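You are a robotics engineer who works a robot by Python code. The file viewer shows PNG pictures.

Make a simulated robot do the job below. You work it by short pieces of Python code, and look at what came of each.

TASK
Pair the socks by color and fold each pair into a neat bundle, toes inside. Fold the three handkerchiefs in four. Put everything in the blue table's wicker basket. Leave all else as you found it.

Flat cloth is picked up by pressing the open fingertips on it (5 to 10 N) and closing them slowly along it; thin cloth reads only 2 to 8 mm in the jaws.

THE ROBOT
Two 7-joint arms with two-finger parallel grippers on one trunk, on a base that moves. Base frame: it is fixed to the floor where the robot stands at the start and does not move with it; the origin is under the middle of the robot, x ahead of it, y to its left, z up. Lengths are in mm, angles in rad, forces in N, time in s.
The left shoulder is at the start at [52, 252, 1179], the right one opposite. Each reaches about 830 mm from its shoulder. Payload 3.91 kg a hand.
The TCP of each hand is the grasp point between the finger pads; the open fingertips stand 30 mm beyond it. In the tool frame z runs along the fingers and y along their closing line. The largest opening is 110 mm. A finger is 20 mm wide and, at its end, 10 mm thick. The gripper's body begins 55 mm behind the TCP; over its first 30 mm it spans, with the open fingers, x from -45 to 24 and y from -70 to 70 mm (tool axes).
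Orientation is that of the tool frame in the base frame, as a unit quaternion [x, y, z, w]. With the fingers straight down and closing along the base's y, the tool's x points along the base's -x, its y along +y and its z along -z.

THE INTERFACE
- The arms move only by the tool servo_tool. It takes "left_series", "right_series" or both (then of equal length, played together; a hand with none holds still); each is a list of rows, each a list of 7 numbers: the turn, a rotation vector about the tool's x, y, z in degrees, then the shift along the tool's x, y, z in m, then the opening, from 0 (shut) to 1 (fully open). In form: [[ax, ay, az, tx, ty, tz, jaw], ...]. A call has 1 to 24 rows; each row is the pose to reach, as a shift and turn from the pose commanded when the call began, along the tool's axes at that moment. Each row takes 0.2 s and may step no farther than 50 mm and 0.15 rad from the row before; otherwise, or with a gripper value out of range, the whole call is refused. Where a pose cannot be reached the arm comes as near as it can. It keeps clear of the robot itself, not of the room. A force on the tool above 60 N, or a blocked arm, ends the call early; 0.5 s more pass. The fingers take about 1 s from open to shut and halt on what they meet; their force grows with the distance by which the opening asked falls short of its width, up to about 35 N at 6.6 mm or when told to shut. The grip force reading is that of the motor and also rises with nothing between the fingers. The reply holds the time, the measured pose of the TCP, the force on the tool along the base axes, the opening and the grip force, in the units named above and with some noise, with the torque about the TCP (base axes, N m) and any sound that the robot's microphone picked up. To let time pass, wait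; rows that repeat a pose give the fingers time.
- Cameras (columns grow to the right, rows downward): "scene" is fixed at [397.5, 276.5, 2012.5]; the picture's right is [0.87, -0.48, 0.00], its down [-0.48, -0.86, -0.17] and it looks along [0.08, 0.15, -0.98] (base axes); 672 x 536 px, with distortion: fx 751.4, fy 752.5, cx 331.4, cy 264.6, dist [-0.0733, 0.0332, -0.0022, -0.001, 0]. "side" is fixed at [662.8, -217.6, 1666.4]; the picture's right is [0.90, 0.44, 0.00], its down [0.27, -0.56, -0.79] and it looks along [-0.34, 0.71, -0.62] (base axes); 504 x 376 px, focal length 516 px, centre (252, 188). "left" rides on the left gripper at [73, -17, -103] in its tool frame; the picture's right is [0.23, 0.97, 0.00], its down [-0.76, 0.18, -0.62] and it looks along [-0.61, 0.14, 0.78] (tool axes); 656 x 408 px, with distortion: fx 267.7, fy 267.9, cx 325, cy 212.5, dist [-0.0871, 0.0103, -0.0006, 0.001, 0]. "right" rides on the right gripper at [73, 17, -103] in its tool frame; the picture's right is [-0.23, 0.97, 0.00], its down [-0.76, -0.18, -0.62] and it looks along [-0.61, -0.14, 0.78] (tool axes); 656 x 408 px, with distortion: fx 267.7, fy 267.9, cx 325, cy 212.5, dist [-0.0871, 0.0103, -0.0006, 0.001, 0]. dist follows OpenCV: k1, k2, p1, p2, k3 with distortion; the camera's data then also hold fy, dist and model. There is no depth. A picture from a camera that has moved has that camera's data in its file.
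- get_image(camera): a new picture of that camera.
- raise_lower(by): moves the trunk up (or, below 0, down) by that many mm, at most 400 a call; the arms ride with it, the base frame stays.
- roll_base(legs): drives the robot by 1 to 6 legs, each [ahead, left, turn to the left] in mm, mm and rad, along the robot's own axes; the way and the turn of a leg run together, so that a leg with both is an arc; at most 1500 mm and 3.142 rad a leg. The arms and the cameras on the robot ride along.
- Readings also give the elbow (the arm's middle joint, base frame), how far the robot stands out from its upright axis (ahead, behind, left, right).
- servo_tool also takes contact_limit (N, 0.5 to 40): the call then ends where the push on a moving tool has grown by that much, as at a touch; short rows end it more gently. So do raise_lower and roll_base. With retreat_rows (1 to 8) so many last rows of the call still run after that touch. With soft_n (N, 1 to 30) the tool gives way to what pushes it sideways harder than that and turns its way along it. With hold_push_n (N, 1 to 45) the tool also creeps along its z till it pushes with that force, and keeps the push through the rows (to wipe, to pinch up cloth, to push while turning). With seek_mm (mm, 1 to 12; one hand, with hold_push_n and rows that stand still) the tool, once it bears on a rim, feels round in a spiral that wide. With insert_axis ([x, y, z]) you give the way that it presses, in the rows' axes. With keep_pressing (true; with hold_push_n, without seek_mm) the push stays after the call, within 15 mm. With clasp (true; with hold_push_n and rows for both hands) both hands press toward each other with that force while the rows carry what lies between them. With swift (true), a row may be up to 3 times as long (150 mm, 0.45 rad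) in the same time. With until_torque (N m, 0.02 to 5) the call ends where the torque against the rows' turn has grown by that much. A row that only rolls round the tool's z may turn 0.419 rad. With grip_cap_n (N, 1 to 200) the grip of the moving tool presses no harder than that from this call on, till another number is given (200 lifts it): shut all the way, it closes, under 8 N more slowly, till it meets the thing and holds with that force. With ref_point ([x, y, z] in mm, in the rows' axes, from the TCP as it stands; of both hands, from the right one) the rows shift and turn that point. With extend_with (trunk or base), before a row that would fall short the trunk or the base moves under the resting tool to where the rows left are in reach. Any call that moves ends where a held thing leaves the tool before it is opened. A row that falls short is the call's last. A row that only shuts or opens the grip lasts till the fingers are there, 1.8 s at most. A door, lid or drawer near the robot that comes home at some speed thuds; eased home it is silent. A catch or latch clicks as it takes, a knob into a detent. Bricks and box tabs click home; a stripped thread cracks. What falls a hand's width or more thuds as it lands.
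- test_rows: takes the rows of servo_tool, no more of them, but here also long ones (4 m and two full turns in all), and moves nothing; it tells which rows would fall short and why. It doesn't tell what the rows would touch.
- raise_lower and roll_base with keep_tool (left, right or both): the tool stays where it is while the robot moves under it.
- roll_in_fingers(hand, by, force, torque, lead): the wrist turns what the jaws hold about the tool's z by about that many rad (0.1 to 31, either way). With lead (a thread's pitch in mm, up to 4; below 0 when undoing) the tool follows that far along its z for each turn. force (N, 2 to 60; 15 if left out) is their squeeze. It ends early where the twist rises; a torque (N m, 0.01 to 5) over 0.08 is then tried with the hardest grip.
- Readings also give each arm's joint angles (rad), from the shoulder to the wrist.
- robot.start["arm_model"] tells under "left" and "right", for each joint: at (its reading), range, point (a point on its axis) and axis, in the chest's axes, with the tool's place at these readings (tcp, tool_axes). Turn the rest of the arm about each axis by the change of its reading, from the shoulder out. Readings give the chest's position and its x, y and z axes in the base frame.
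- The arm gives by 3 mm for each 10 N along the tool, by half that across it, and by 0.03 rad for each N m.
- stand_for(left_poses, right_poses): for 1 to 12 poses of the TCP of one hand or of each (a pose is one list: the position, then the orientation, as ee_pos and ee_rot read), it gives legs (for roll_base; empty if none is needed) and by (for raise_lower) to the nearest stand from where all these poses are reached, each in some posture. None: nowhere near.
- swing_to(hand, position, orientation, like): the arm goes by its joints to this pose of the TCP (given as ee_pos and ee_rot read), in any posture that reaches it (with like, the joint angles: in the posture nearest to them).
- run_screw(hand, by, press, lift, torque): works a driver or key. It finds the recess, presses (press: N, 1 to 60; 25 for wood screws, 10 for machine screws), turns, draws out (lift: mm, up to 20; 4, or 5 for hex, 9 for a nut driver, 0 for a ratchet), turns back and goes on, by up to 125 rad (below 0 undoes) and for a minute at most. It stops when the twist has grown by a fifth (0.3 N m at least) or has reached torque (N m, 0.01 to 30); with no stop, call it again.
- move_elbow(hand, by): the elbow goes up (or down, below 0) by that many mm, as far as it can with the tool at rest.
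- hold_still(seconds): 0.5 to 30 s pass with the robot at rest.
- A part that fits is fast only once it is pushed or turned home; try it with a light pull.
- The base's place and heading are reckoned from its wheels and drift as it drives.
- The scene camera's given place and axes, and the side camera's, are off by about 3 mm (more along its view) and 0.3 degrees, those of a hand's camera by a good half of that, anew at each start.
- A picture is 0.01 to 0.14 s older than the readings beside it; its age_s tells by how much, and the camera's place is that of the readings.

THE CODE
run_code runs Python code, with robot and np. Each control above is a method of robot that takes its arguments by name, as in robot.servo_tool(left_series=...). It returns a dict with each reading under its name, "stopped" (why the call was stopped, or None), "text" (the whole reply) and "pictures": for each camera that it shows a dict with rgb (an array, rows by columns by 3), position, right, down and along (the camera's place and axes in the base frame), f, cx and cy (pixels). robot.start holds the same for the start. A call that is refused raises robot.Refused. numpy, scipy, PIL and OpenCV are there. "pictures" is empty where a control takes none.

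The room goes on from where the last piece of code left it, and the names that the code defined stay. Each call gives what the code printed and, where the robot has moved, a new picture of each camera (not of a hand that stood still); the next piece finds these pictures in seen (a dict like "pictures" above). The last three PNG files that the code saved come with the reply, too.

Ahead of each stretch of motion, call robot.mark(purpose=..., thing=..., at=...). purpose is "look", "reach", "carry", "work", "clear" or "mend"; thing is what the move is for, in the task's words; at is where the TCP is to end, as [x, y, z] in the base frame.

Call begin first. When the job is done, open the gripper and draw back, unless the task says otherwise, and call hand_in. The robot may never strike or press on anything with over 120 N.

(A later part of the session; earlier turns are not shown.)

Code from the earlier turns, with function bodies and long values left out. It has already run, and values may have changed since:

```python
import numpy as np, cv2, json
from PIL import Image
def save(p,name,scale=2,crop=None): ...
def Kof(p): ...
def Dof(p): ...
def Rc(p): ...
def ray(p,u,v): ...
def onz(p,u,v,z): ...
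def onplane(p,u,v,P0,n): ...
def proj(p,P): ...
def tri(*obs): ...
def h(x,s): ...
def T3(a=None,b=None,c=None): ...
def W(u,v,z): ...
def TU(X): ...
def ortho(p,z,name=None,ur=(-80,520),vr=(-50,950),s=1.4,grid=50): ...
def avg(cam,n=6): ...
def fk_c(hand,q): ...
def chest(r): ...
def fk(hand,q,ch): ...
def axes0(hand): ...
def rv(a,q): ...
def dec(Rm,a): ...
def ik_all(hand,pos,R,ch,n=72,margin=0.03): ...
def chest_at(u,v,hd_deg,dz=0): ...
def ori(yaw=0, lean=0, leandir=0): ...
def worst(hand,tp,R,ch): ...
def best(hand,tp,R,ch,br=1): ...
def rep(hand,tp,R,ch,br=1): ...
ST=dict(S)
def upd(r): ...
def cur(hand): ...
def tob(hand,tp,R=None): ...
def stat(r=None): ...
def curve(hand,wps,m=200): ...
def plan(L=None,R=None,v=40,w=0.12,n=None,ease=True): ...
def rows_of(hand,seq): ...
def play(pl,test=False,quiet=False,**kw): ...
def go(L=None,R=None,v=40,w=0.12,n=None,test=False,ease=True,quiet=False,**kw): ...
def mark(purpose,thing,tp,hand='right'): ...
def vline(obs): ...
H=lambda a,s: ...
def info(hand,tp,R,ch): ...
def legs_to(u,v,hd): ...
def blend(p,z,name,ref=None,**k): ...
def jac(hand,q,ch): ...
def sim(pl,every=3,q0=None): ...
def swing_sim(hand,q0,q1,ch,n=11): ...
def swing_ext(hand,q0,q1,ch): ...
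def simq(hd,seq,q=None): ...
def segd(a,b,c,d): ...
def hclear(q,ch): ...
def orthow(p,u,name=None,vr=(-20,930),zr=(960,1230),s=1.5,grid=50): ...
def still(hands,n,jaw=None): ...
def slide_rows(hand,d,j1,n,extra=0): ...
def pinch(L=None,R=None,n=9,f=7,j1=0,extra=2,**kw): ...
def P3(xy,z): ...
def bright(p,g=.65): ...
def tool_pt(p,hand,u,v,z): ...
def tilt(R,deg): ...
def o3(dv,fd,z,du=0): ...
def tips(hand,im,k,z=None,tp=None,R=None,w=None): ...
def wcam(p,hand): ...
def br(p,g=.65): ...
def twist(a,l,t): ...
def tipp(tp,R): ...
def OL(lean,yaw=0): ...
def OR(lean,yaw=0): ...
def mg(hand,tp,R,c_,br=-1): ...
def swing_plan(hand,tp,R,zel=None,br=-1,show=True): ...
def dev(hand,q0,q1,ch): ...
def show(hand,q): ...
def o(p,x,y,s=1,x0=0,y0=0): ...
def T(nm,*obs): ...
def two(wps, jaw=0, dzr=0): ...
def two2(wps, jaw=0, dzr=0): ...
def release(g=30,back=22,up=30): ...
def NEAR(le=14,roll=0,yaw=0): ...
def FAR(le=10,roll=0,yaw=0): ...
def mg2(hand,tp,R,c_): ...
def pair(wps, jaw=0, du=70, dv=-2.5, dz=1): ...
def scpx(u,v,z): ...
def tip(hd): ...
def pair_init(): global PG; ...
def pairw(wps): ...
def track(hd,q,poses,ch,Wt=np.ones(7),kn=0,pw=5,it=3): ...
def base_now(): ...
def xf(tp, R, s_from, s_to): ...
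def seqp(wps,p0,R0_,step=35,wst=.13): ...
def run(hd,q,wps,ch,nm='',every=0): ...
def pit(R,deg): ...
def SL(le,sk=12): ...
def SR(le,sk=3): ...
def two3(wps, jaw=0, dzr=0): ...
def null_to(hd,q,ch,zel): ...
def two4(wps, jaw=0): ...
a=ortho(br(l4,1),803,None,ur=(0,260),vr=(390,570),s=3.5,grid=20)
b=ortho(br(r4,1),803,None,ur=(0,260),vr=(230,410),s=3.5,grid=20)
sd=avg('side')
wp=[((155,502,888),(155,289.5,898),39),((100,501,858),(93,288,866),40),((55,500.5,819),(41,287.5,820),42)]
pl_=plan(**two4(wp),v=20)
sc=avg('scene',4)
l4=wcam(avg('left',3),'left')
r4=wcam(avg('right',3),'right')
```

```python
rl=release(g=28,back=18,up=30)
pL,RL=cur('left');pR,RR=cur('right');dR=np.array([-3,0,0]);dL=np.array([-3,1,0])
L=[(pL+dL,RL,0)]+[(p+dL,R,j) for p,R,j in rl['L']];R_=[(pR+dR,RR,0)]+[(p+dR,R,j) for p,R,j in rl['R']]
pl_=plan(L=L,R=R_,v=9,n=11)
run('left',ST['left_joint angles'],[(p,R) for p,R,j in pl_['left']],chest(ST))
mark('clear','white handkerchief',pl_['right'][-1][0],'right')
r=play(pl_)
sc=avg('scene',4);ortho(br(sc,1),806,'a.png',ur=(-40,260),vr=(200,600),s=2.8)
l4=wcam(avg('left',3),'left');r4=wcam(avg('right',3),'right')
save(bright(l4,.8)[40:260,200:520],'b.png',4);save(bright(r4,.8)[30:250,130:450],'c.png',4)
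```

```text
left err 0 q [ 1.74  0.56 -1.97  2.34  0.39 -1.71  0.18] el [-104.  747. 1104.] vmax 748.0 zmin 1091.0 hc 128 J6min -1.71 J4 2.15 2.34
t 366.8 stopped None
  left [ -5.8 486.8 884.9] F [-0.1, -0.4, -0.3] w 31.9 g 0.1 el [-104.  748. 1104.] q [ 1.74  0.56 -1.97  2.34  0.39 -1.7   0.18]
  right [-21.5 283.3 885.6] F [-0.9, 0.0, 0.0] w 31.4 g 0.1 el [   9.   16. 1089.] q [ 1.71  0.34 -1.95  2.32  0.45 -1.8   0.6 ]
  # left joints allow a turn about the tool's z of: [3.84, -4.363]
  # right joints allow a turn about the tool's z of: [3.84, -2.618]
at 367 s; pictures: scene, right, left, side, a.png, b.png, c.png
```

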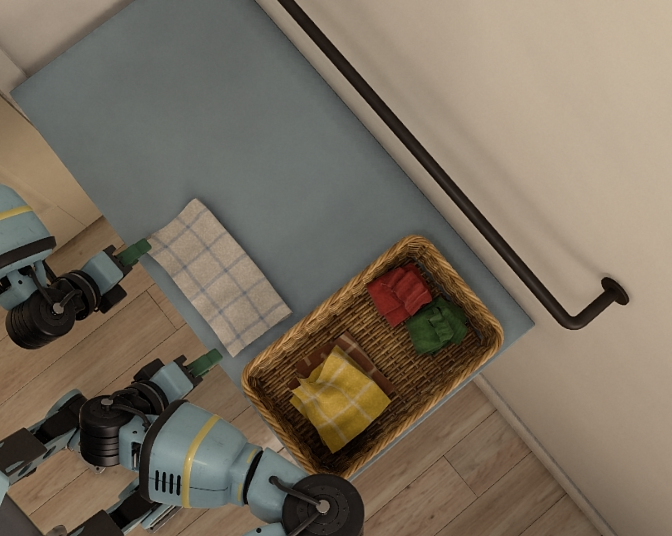

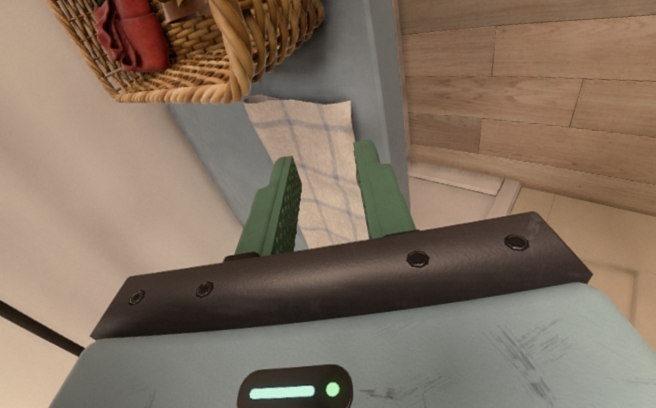

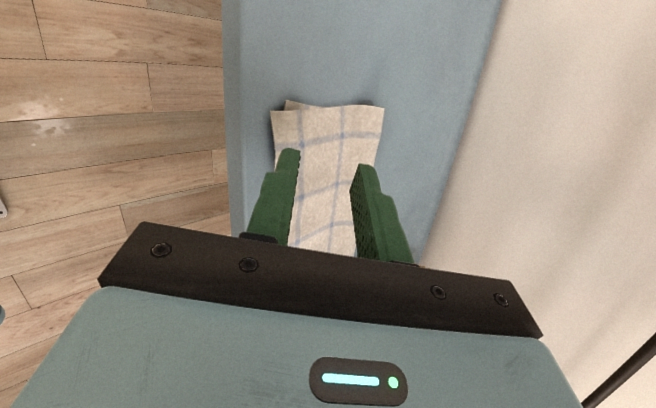

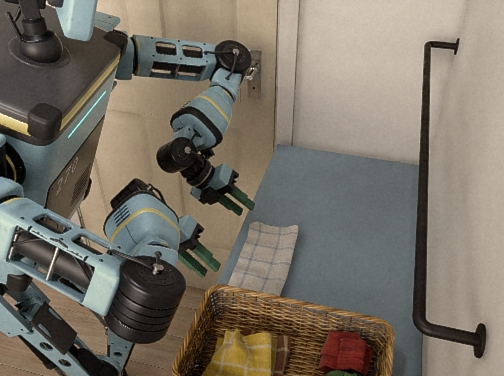

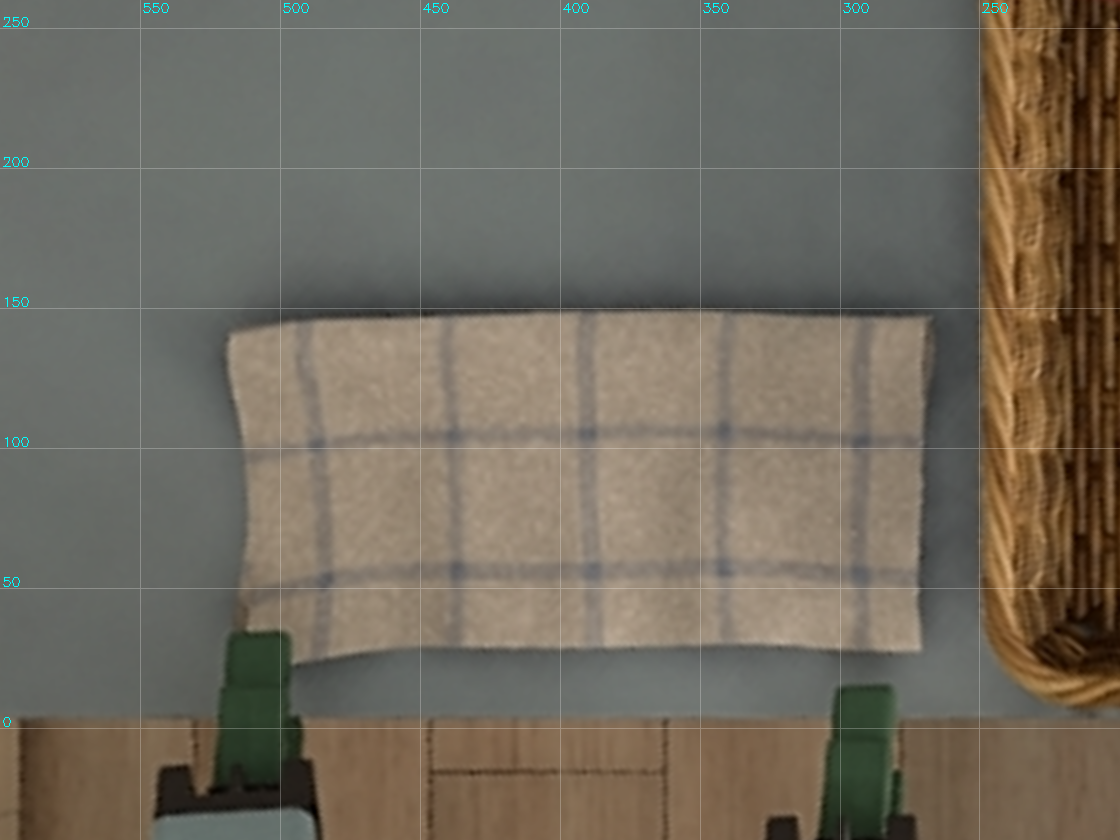

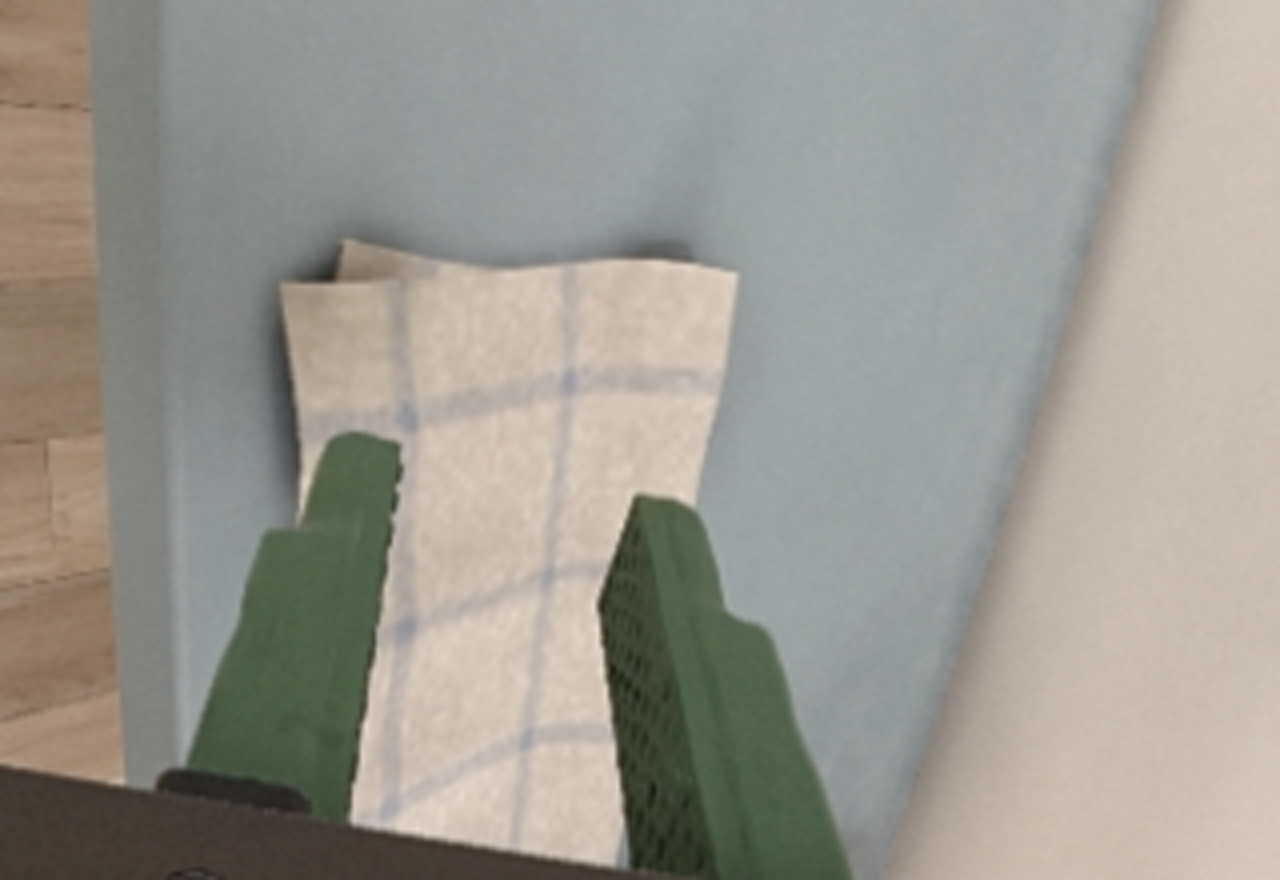

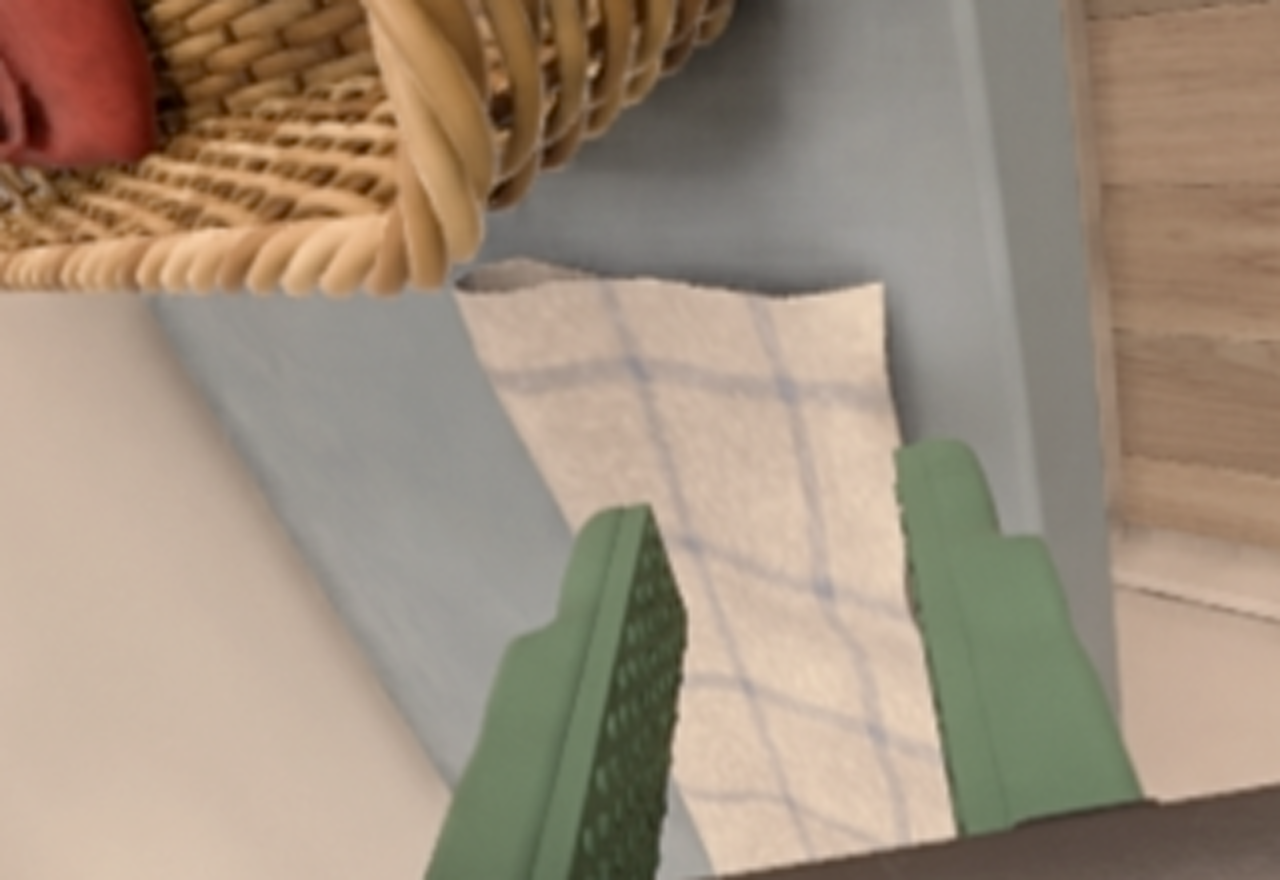

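```python
sc=avg('scene',8);sd=avg('side',10)
kk=dict(ur=(20,280),vr=(20,250),s=2.2,grid=20)
row1=[ortho(br(sc,.8),z,None,**kk) for z in(830,845,860)];row2=[ortho(br(sd,.8),z,None,**kk) for z in(830,845,860)]
Image.fromarray(np.vstack([np.hstack(row1),np.hstack(row2)])).save('a.png')
save(bright(sd,.8)[300:376,180:340],'b.png',8)
```

```text
at 367 s; pictures: a.png, b.png
```

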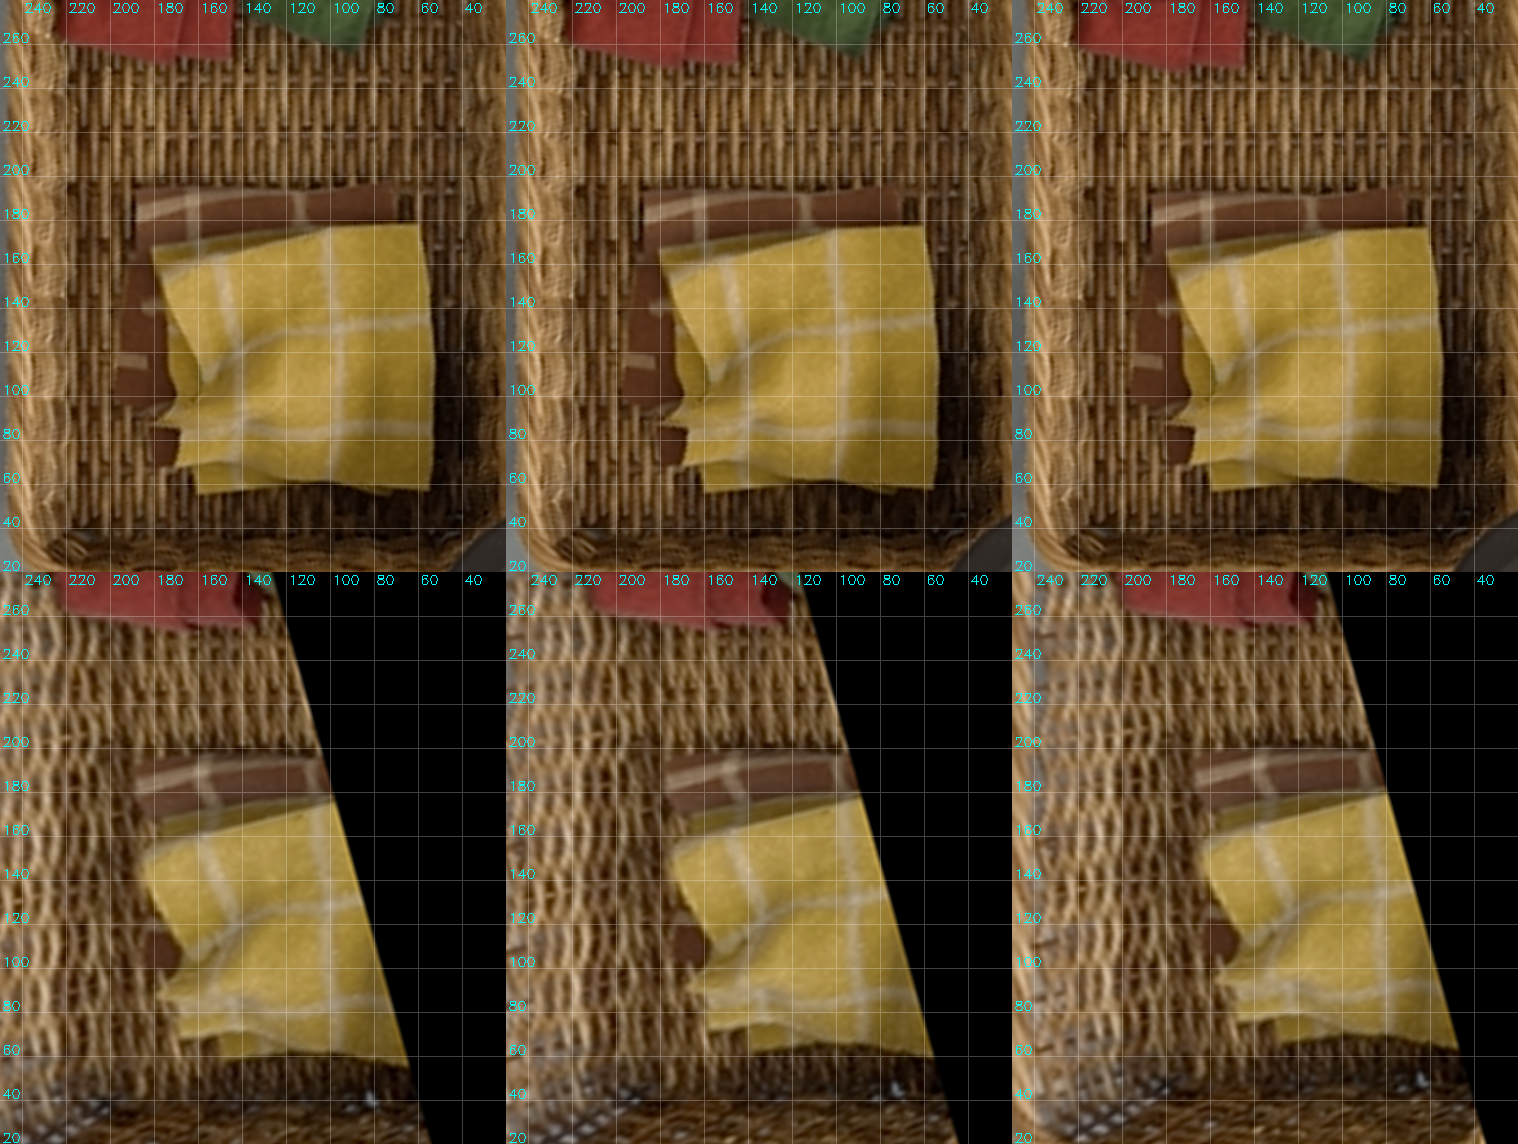

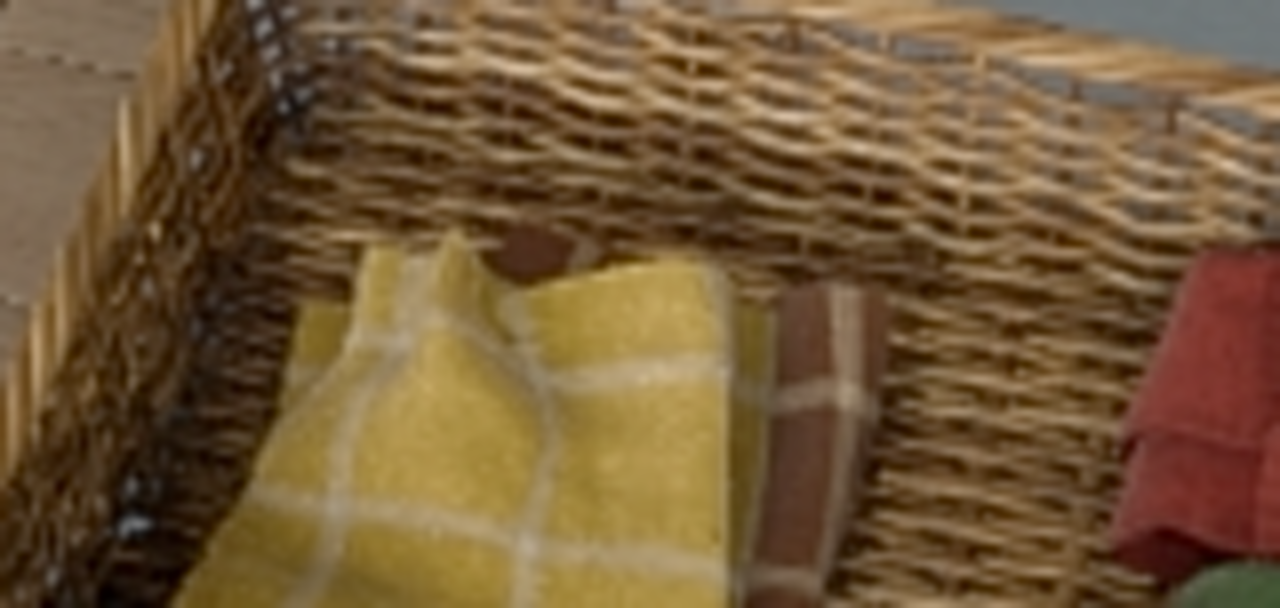

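```python
a,b,yw=12,11,1;G=48
L=[(tipp((24,466,868),ori(-45,25,0)),ori(-45,25,0),40),(tipp((43,405,846),NEAR(a,0,yw)),NEAR(a,0,yw),G),(tipp((49,396,812),NEAR(a,0,yw)),NEAR(a,0,yw),G)]
R=[(tipp((92,320,885),ori(133,15,0)),ori(133,15,0),40),(tipp((137,389,852),FAR(b,0,yw)),FAR(b,0,yw),G),(tipp((135,398,817),FAR(b,0,yw)),FAR(b,0,yw),G)]
pl_=plan(L=L,R=R,v=45,w=.14);play(pl_,test=True)
for hd in('left','right'): run(hd,ST[hd+'_joint angles'],[(p,R) for p,R,j in pl_[hd]],chest(ST))
```

```text
16 rows: every row is in reach
 left err 0 q [ 1.41  0.36 -1.4   1.84  0.86 -1.6   1.3 ] el [-107.  683. 1014.] vmax 768.0 zmin 1014.0 hc 103 J6min -1.7 J4 1.84 2.34
 right err 0 q [ 1.76 -0.08 -1.75  0.82  1.7  -1.42 -2.14] el [   2.  156. 1110.] vmax 156.0 zmin 1095.0 hc  J6min -1.77 J4 0.82 2.32
at 367 s; pictures: scene, side
```

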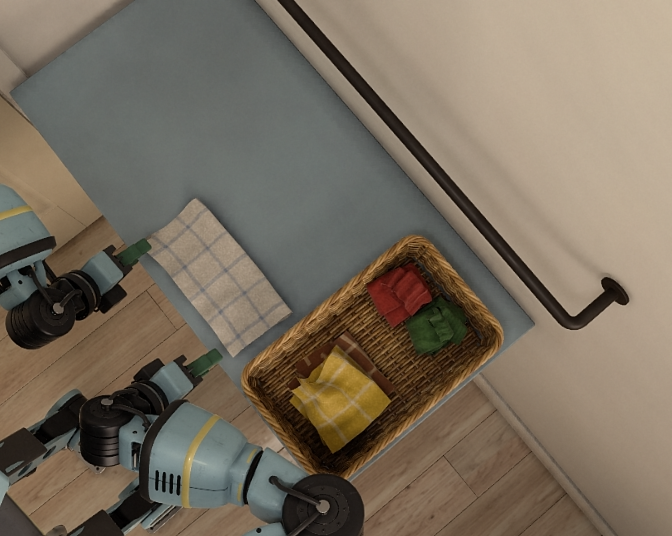

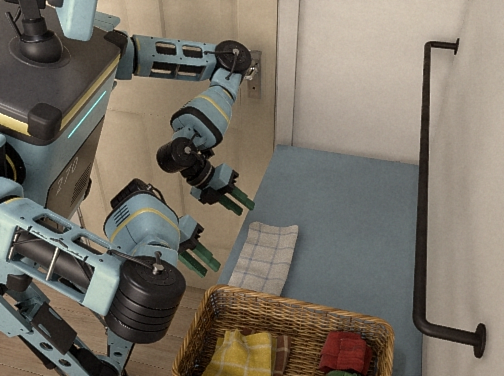

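```python
mark('reach','white handkerchief',pl_['right'][-1][0],'right')
r=play(pl_);print(tip('left').round(1),tip('right').round(1))
l5=wcam(avg('left',4),'left');r5=wcam(avg('right',4),'right')
k2=dict(ur=(0,200),vr=(250,540),s=3.5)
a_=tips('left',ortho(br(l5,.9),806,None,grid=20,**k2),k2);b_=tips('right',ortho(br(r5,.9),812,None,grid=20,**k2),k2)
Image.fromarray(np.vstack([b_,a_])).save('a.png')
```

```text
t 370.4 stopped None
  left [ 42.5 395.6 841.3] F [0.2, 0.3, -0.2] w 48.0 g 0.0 el [-108.  682. 1013.] q [ 1.4   0.36 -1.4   1.83  0.86 -1.61  1.29]
  right [141.  398.1 845.8] F [-0.4, 0.1, 0.7] w 47.5 g 0.0 el [-1.000e+00  1.650e+02  1.106e+03] q [ 1.74 -0.11 -1.72  0.75  1.68 -1.44 -2.18]
  # left joints allow a turn about the tool's z of: [4.712, -2.618]
  # right joints allow a turn about the tool's z of: [5.236, -0.698]
[ 48.6 395.7 811.9] [135.1 397.9 816.4]
at 370 s; pictures: scene, right, left, side, a.png
```

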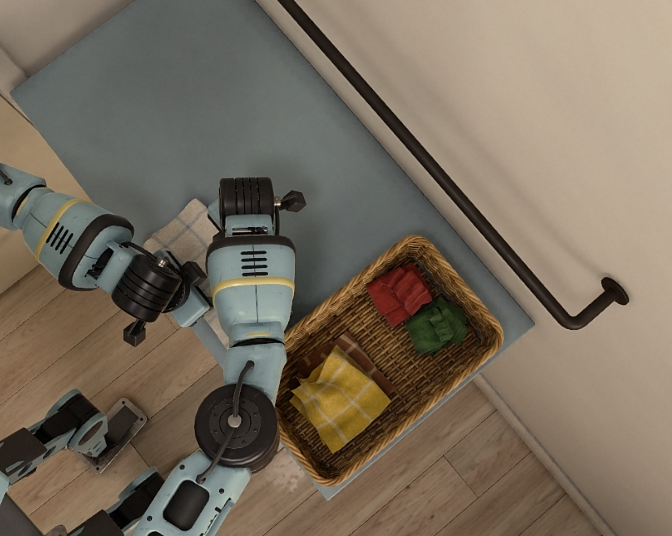

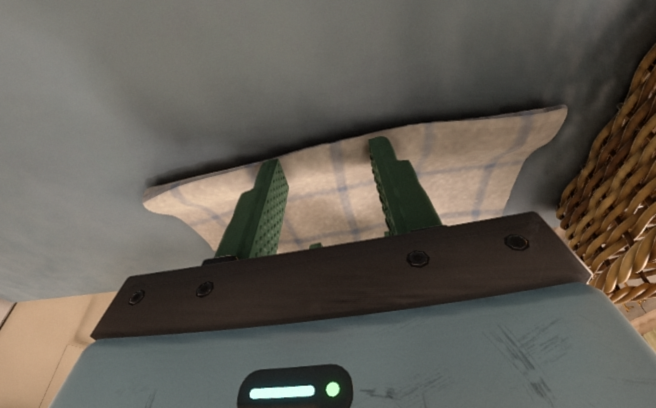

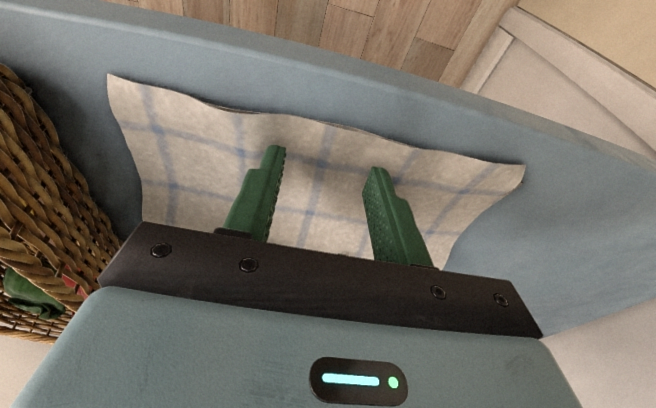

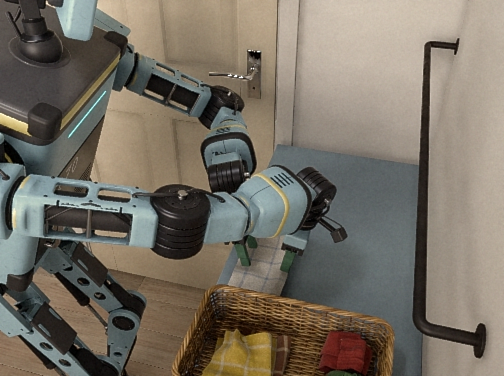

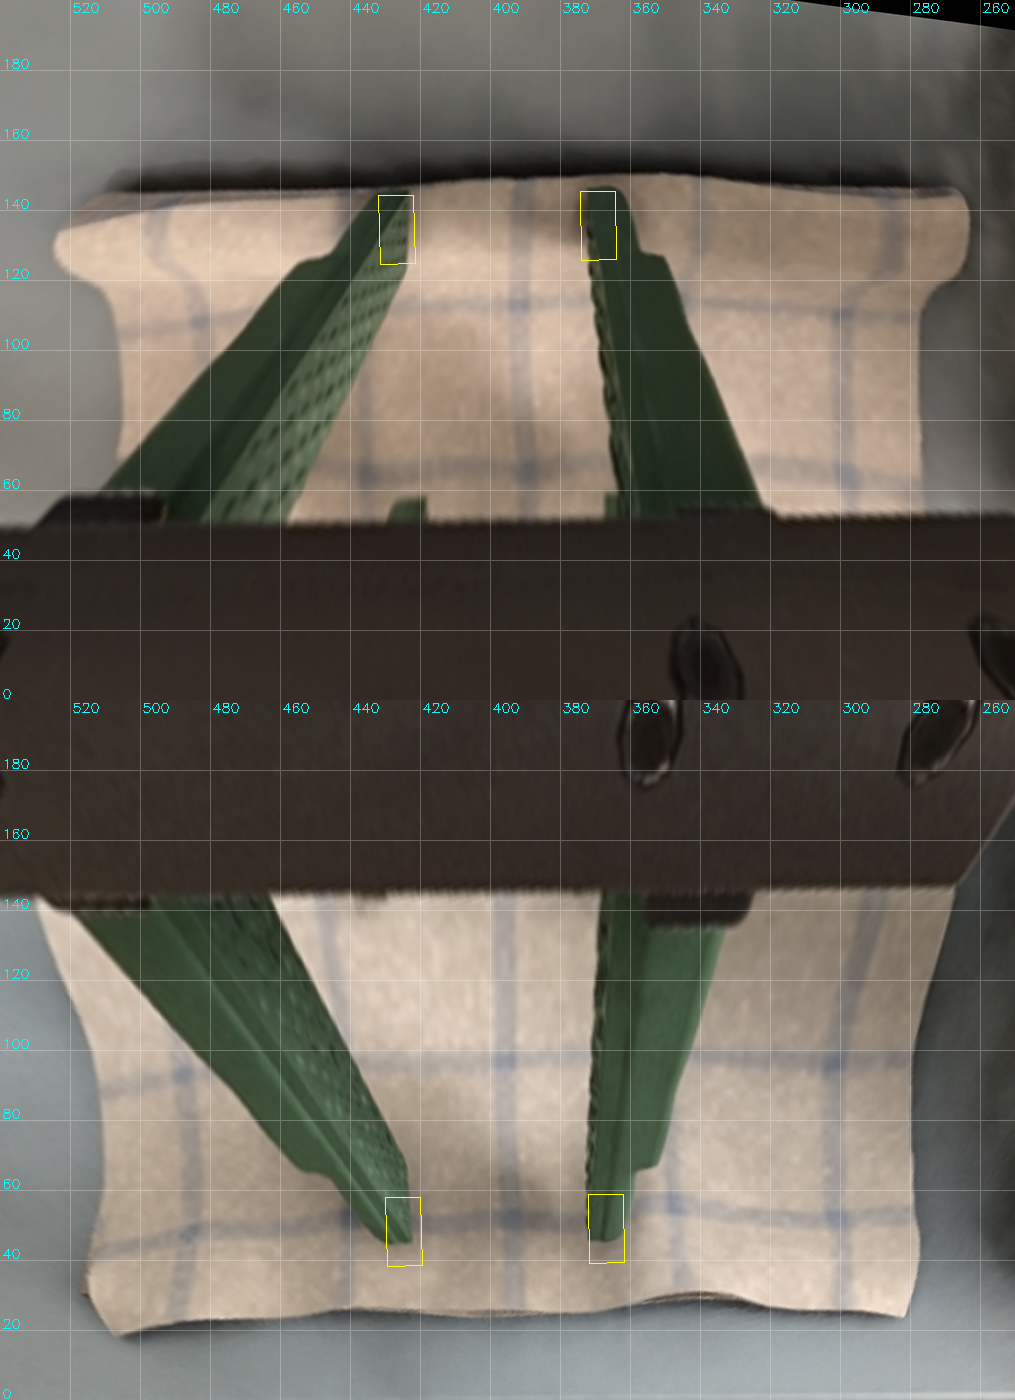

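```python
mark('work','white handkerchief',cur('right')[0]-[0,0,13],'right')
r=upd(robot.servo_tool(left_series=slide_rows('left',(-1.5,3,-3),G,2,4),right_series=slide_rows('right',(0,-1,-7),G,2,4),hold_push_n=9));stat(r);print(tip('left').round(1),tip('right').round(1))
if not r['stopped']:
    r=pinch(L=(0,0),R=(0,0),n=11,f=9,extra=1);print(tip('left').round(1),tip('right').round(1))
l5=wcam(avg('left',4),'left');r5=wcam(avg('right',4),'right')
save(bright(l5,.7)[70:270,190:470],'a.png',4);save(bright(r5,.7)[70:270,190:470],'b.png',4)
```

```text
t 371.8 stopped None
  left [ 42.2 397.1 834.2] F [1.4, 0.0, 8.0] w 48.0 g 0.3 el [-111.  684. 1009.] q [ 1.39  0.36 -1.4   1.83  0.84 -1.59  1.28]
  right [139.6 397.  833.5] F [-0.7, -0.1, 11.0] w 47.5 g 0.6 el [  -4.  166. 1098.] q [ 1.72 -0.12 -1.72  0.74  1.66 -1.43 -2.19]
  # left joints allow a turn about the tool's z of: [4.712, -2.618]
  # right joints allow a turn about the tool's z of: [5.236, -0.698]
[ 48.4 397.  804.9] [133.9 396.9 804. ]
t 376.6 stopped None
  left [ 42.3 397.2 834.1] F [0.5, 0.0, 9.7] w 1.9 g 34.4 el [-111.  685. 1009.] q [ 1.38  0.36 -1.4   1.83  0.84 -1.59  1.28]
  right [139.5 396.6 833.5] F [-1.1, -1.8, 9.2] w 2.4 g 35.5 el [  -4.  165. 1098.] q [ 1.72 -0.11 -1.71  0.74  1.65 -1.43 -2.19]
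  # left joints allow a turn about the tool's z of: [4.712, -2.618]
  # right joints allow a turn about the tool's z of: [5.236, -0.698]
[ 48.5 397.1 804.7] [133.8 396.5 804. ]
at 377 s; pictures: scene, right, left, side, a.png, b.png
```

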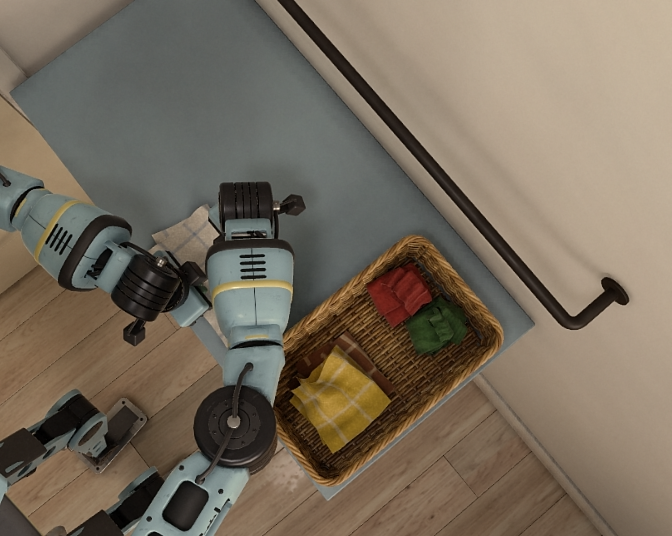

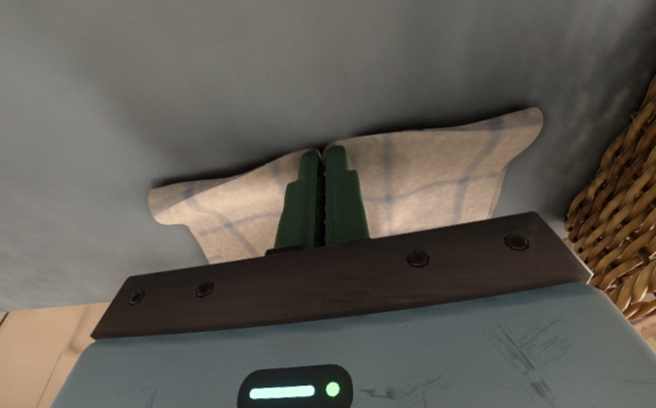

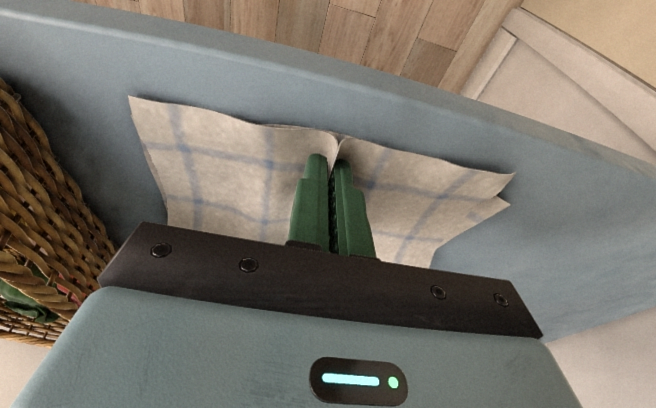

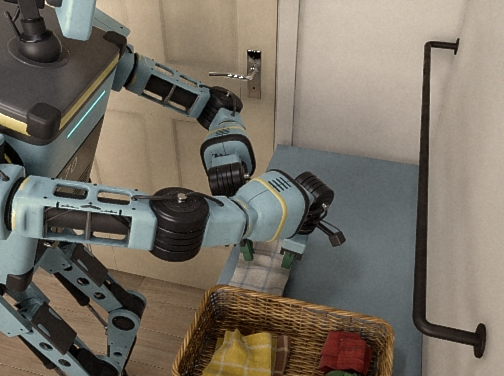

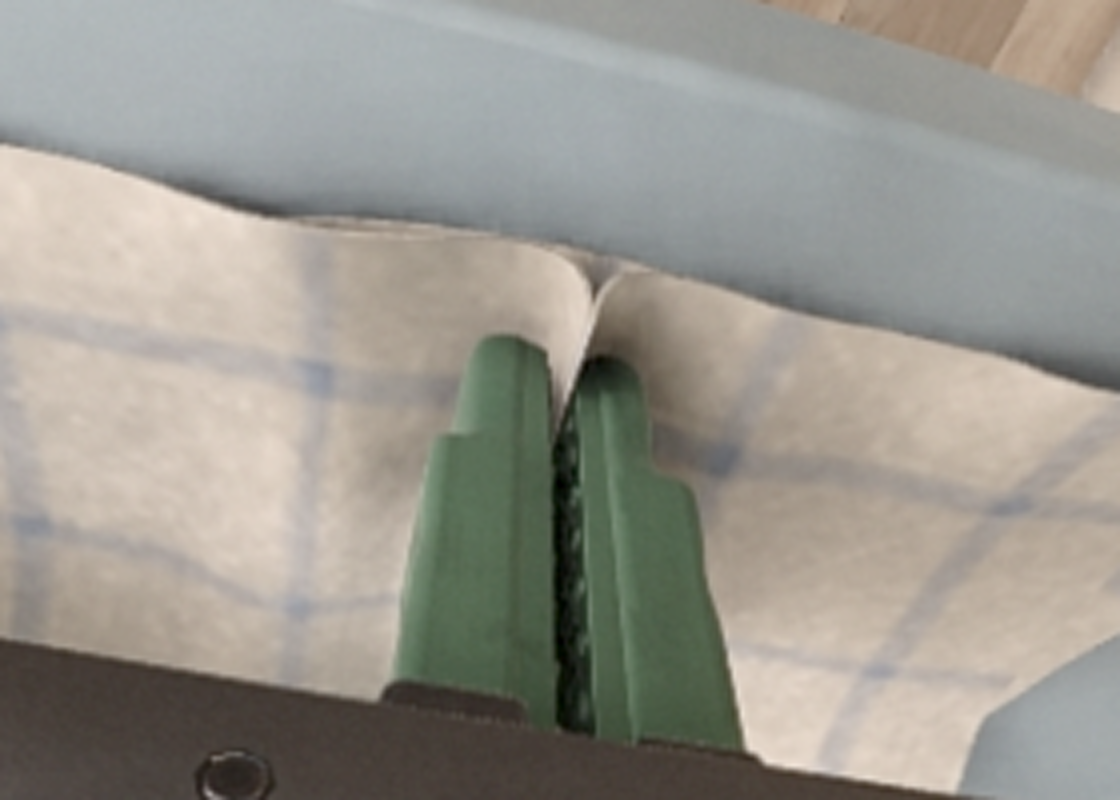

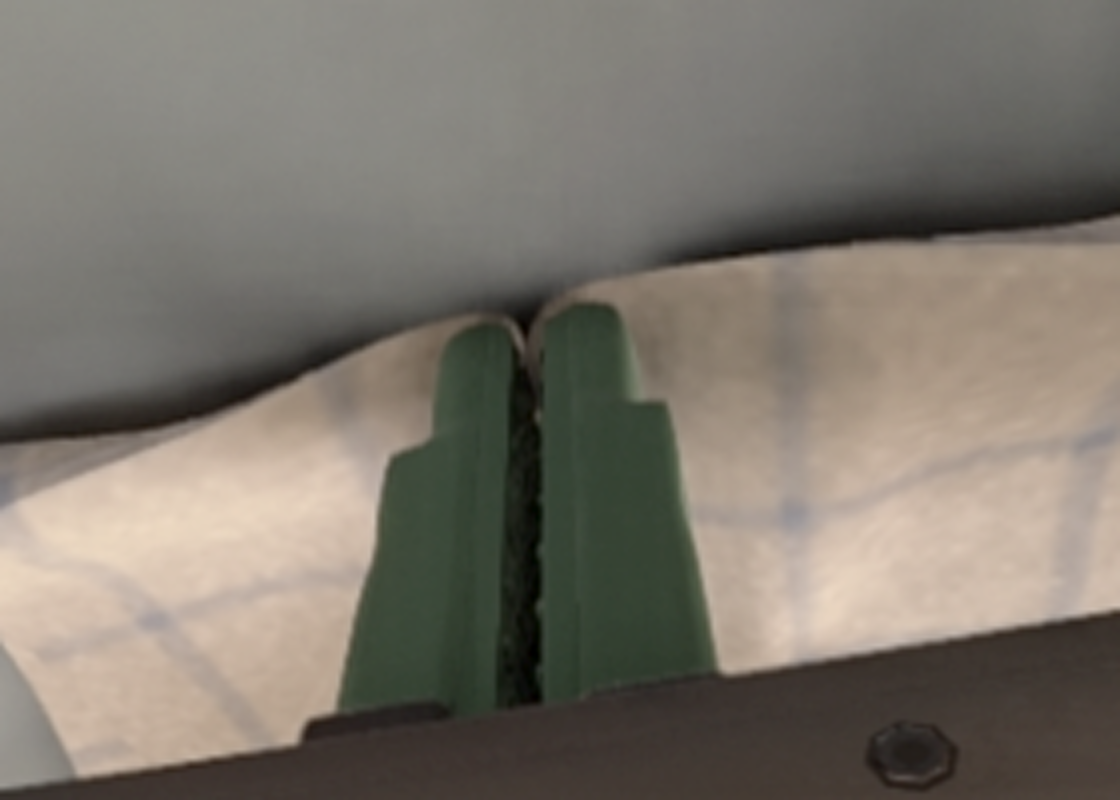

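```python
pair_init()
m0=(tip('left')+tip('right'))/2
pl_=plan(**pairw([(m0[0],m0[1],856,0,0,0,0)]),v=12)
mark('work','white handkerchief',pl_['right'][-1][0],'right')
r=play(pl_);print(tip('left').round(1),tip('right').round(1))
l5=wcam(avg('left',4),'left');r5=wcam(avg('right',4),'right');sd=avg('side')
save(bright(l5,.7)[20:270,140:520],'a.png',3);save(bright(r5,.7)[20:270,140:520],'b.png',3);save(bright(sd)[210:310,210:330],'c.png',8)
```

```text
mid [ 91.1 396.8 804.4] yaw -0.4 dist 85.3
t 378.9 stopped None
  left [ 42.9 398.6 881.2] F [0.0, -0.1, -0.3] w 1.9 g 35.6 el [-101.  685. 1026.] q [ 1.44  0.36 -1.33  1.89  0.92 -1.7   1.3 ]
  right [139.7 397.1 880.4] F [-0.7, -0.2, -0.2] w 2.4 g 34.5 el [   6.  151. 1122.] q [ 1.79 -0.07 -1.66  0.86  1.66 -1.5  -2.12]
  # left joints allow a turn about the tool's z of: [4.538, -2.094]
  # right joints allow a turn about the tool's z of: [5.061, -0.873]
[ 49.  398.7 851.8] [134.  397.  850.9]
at 379 s; pictures: scene, right, left, side, a.png, b.png, c.png
```

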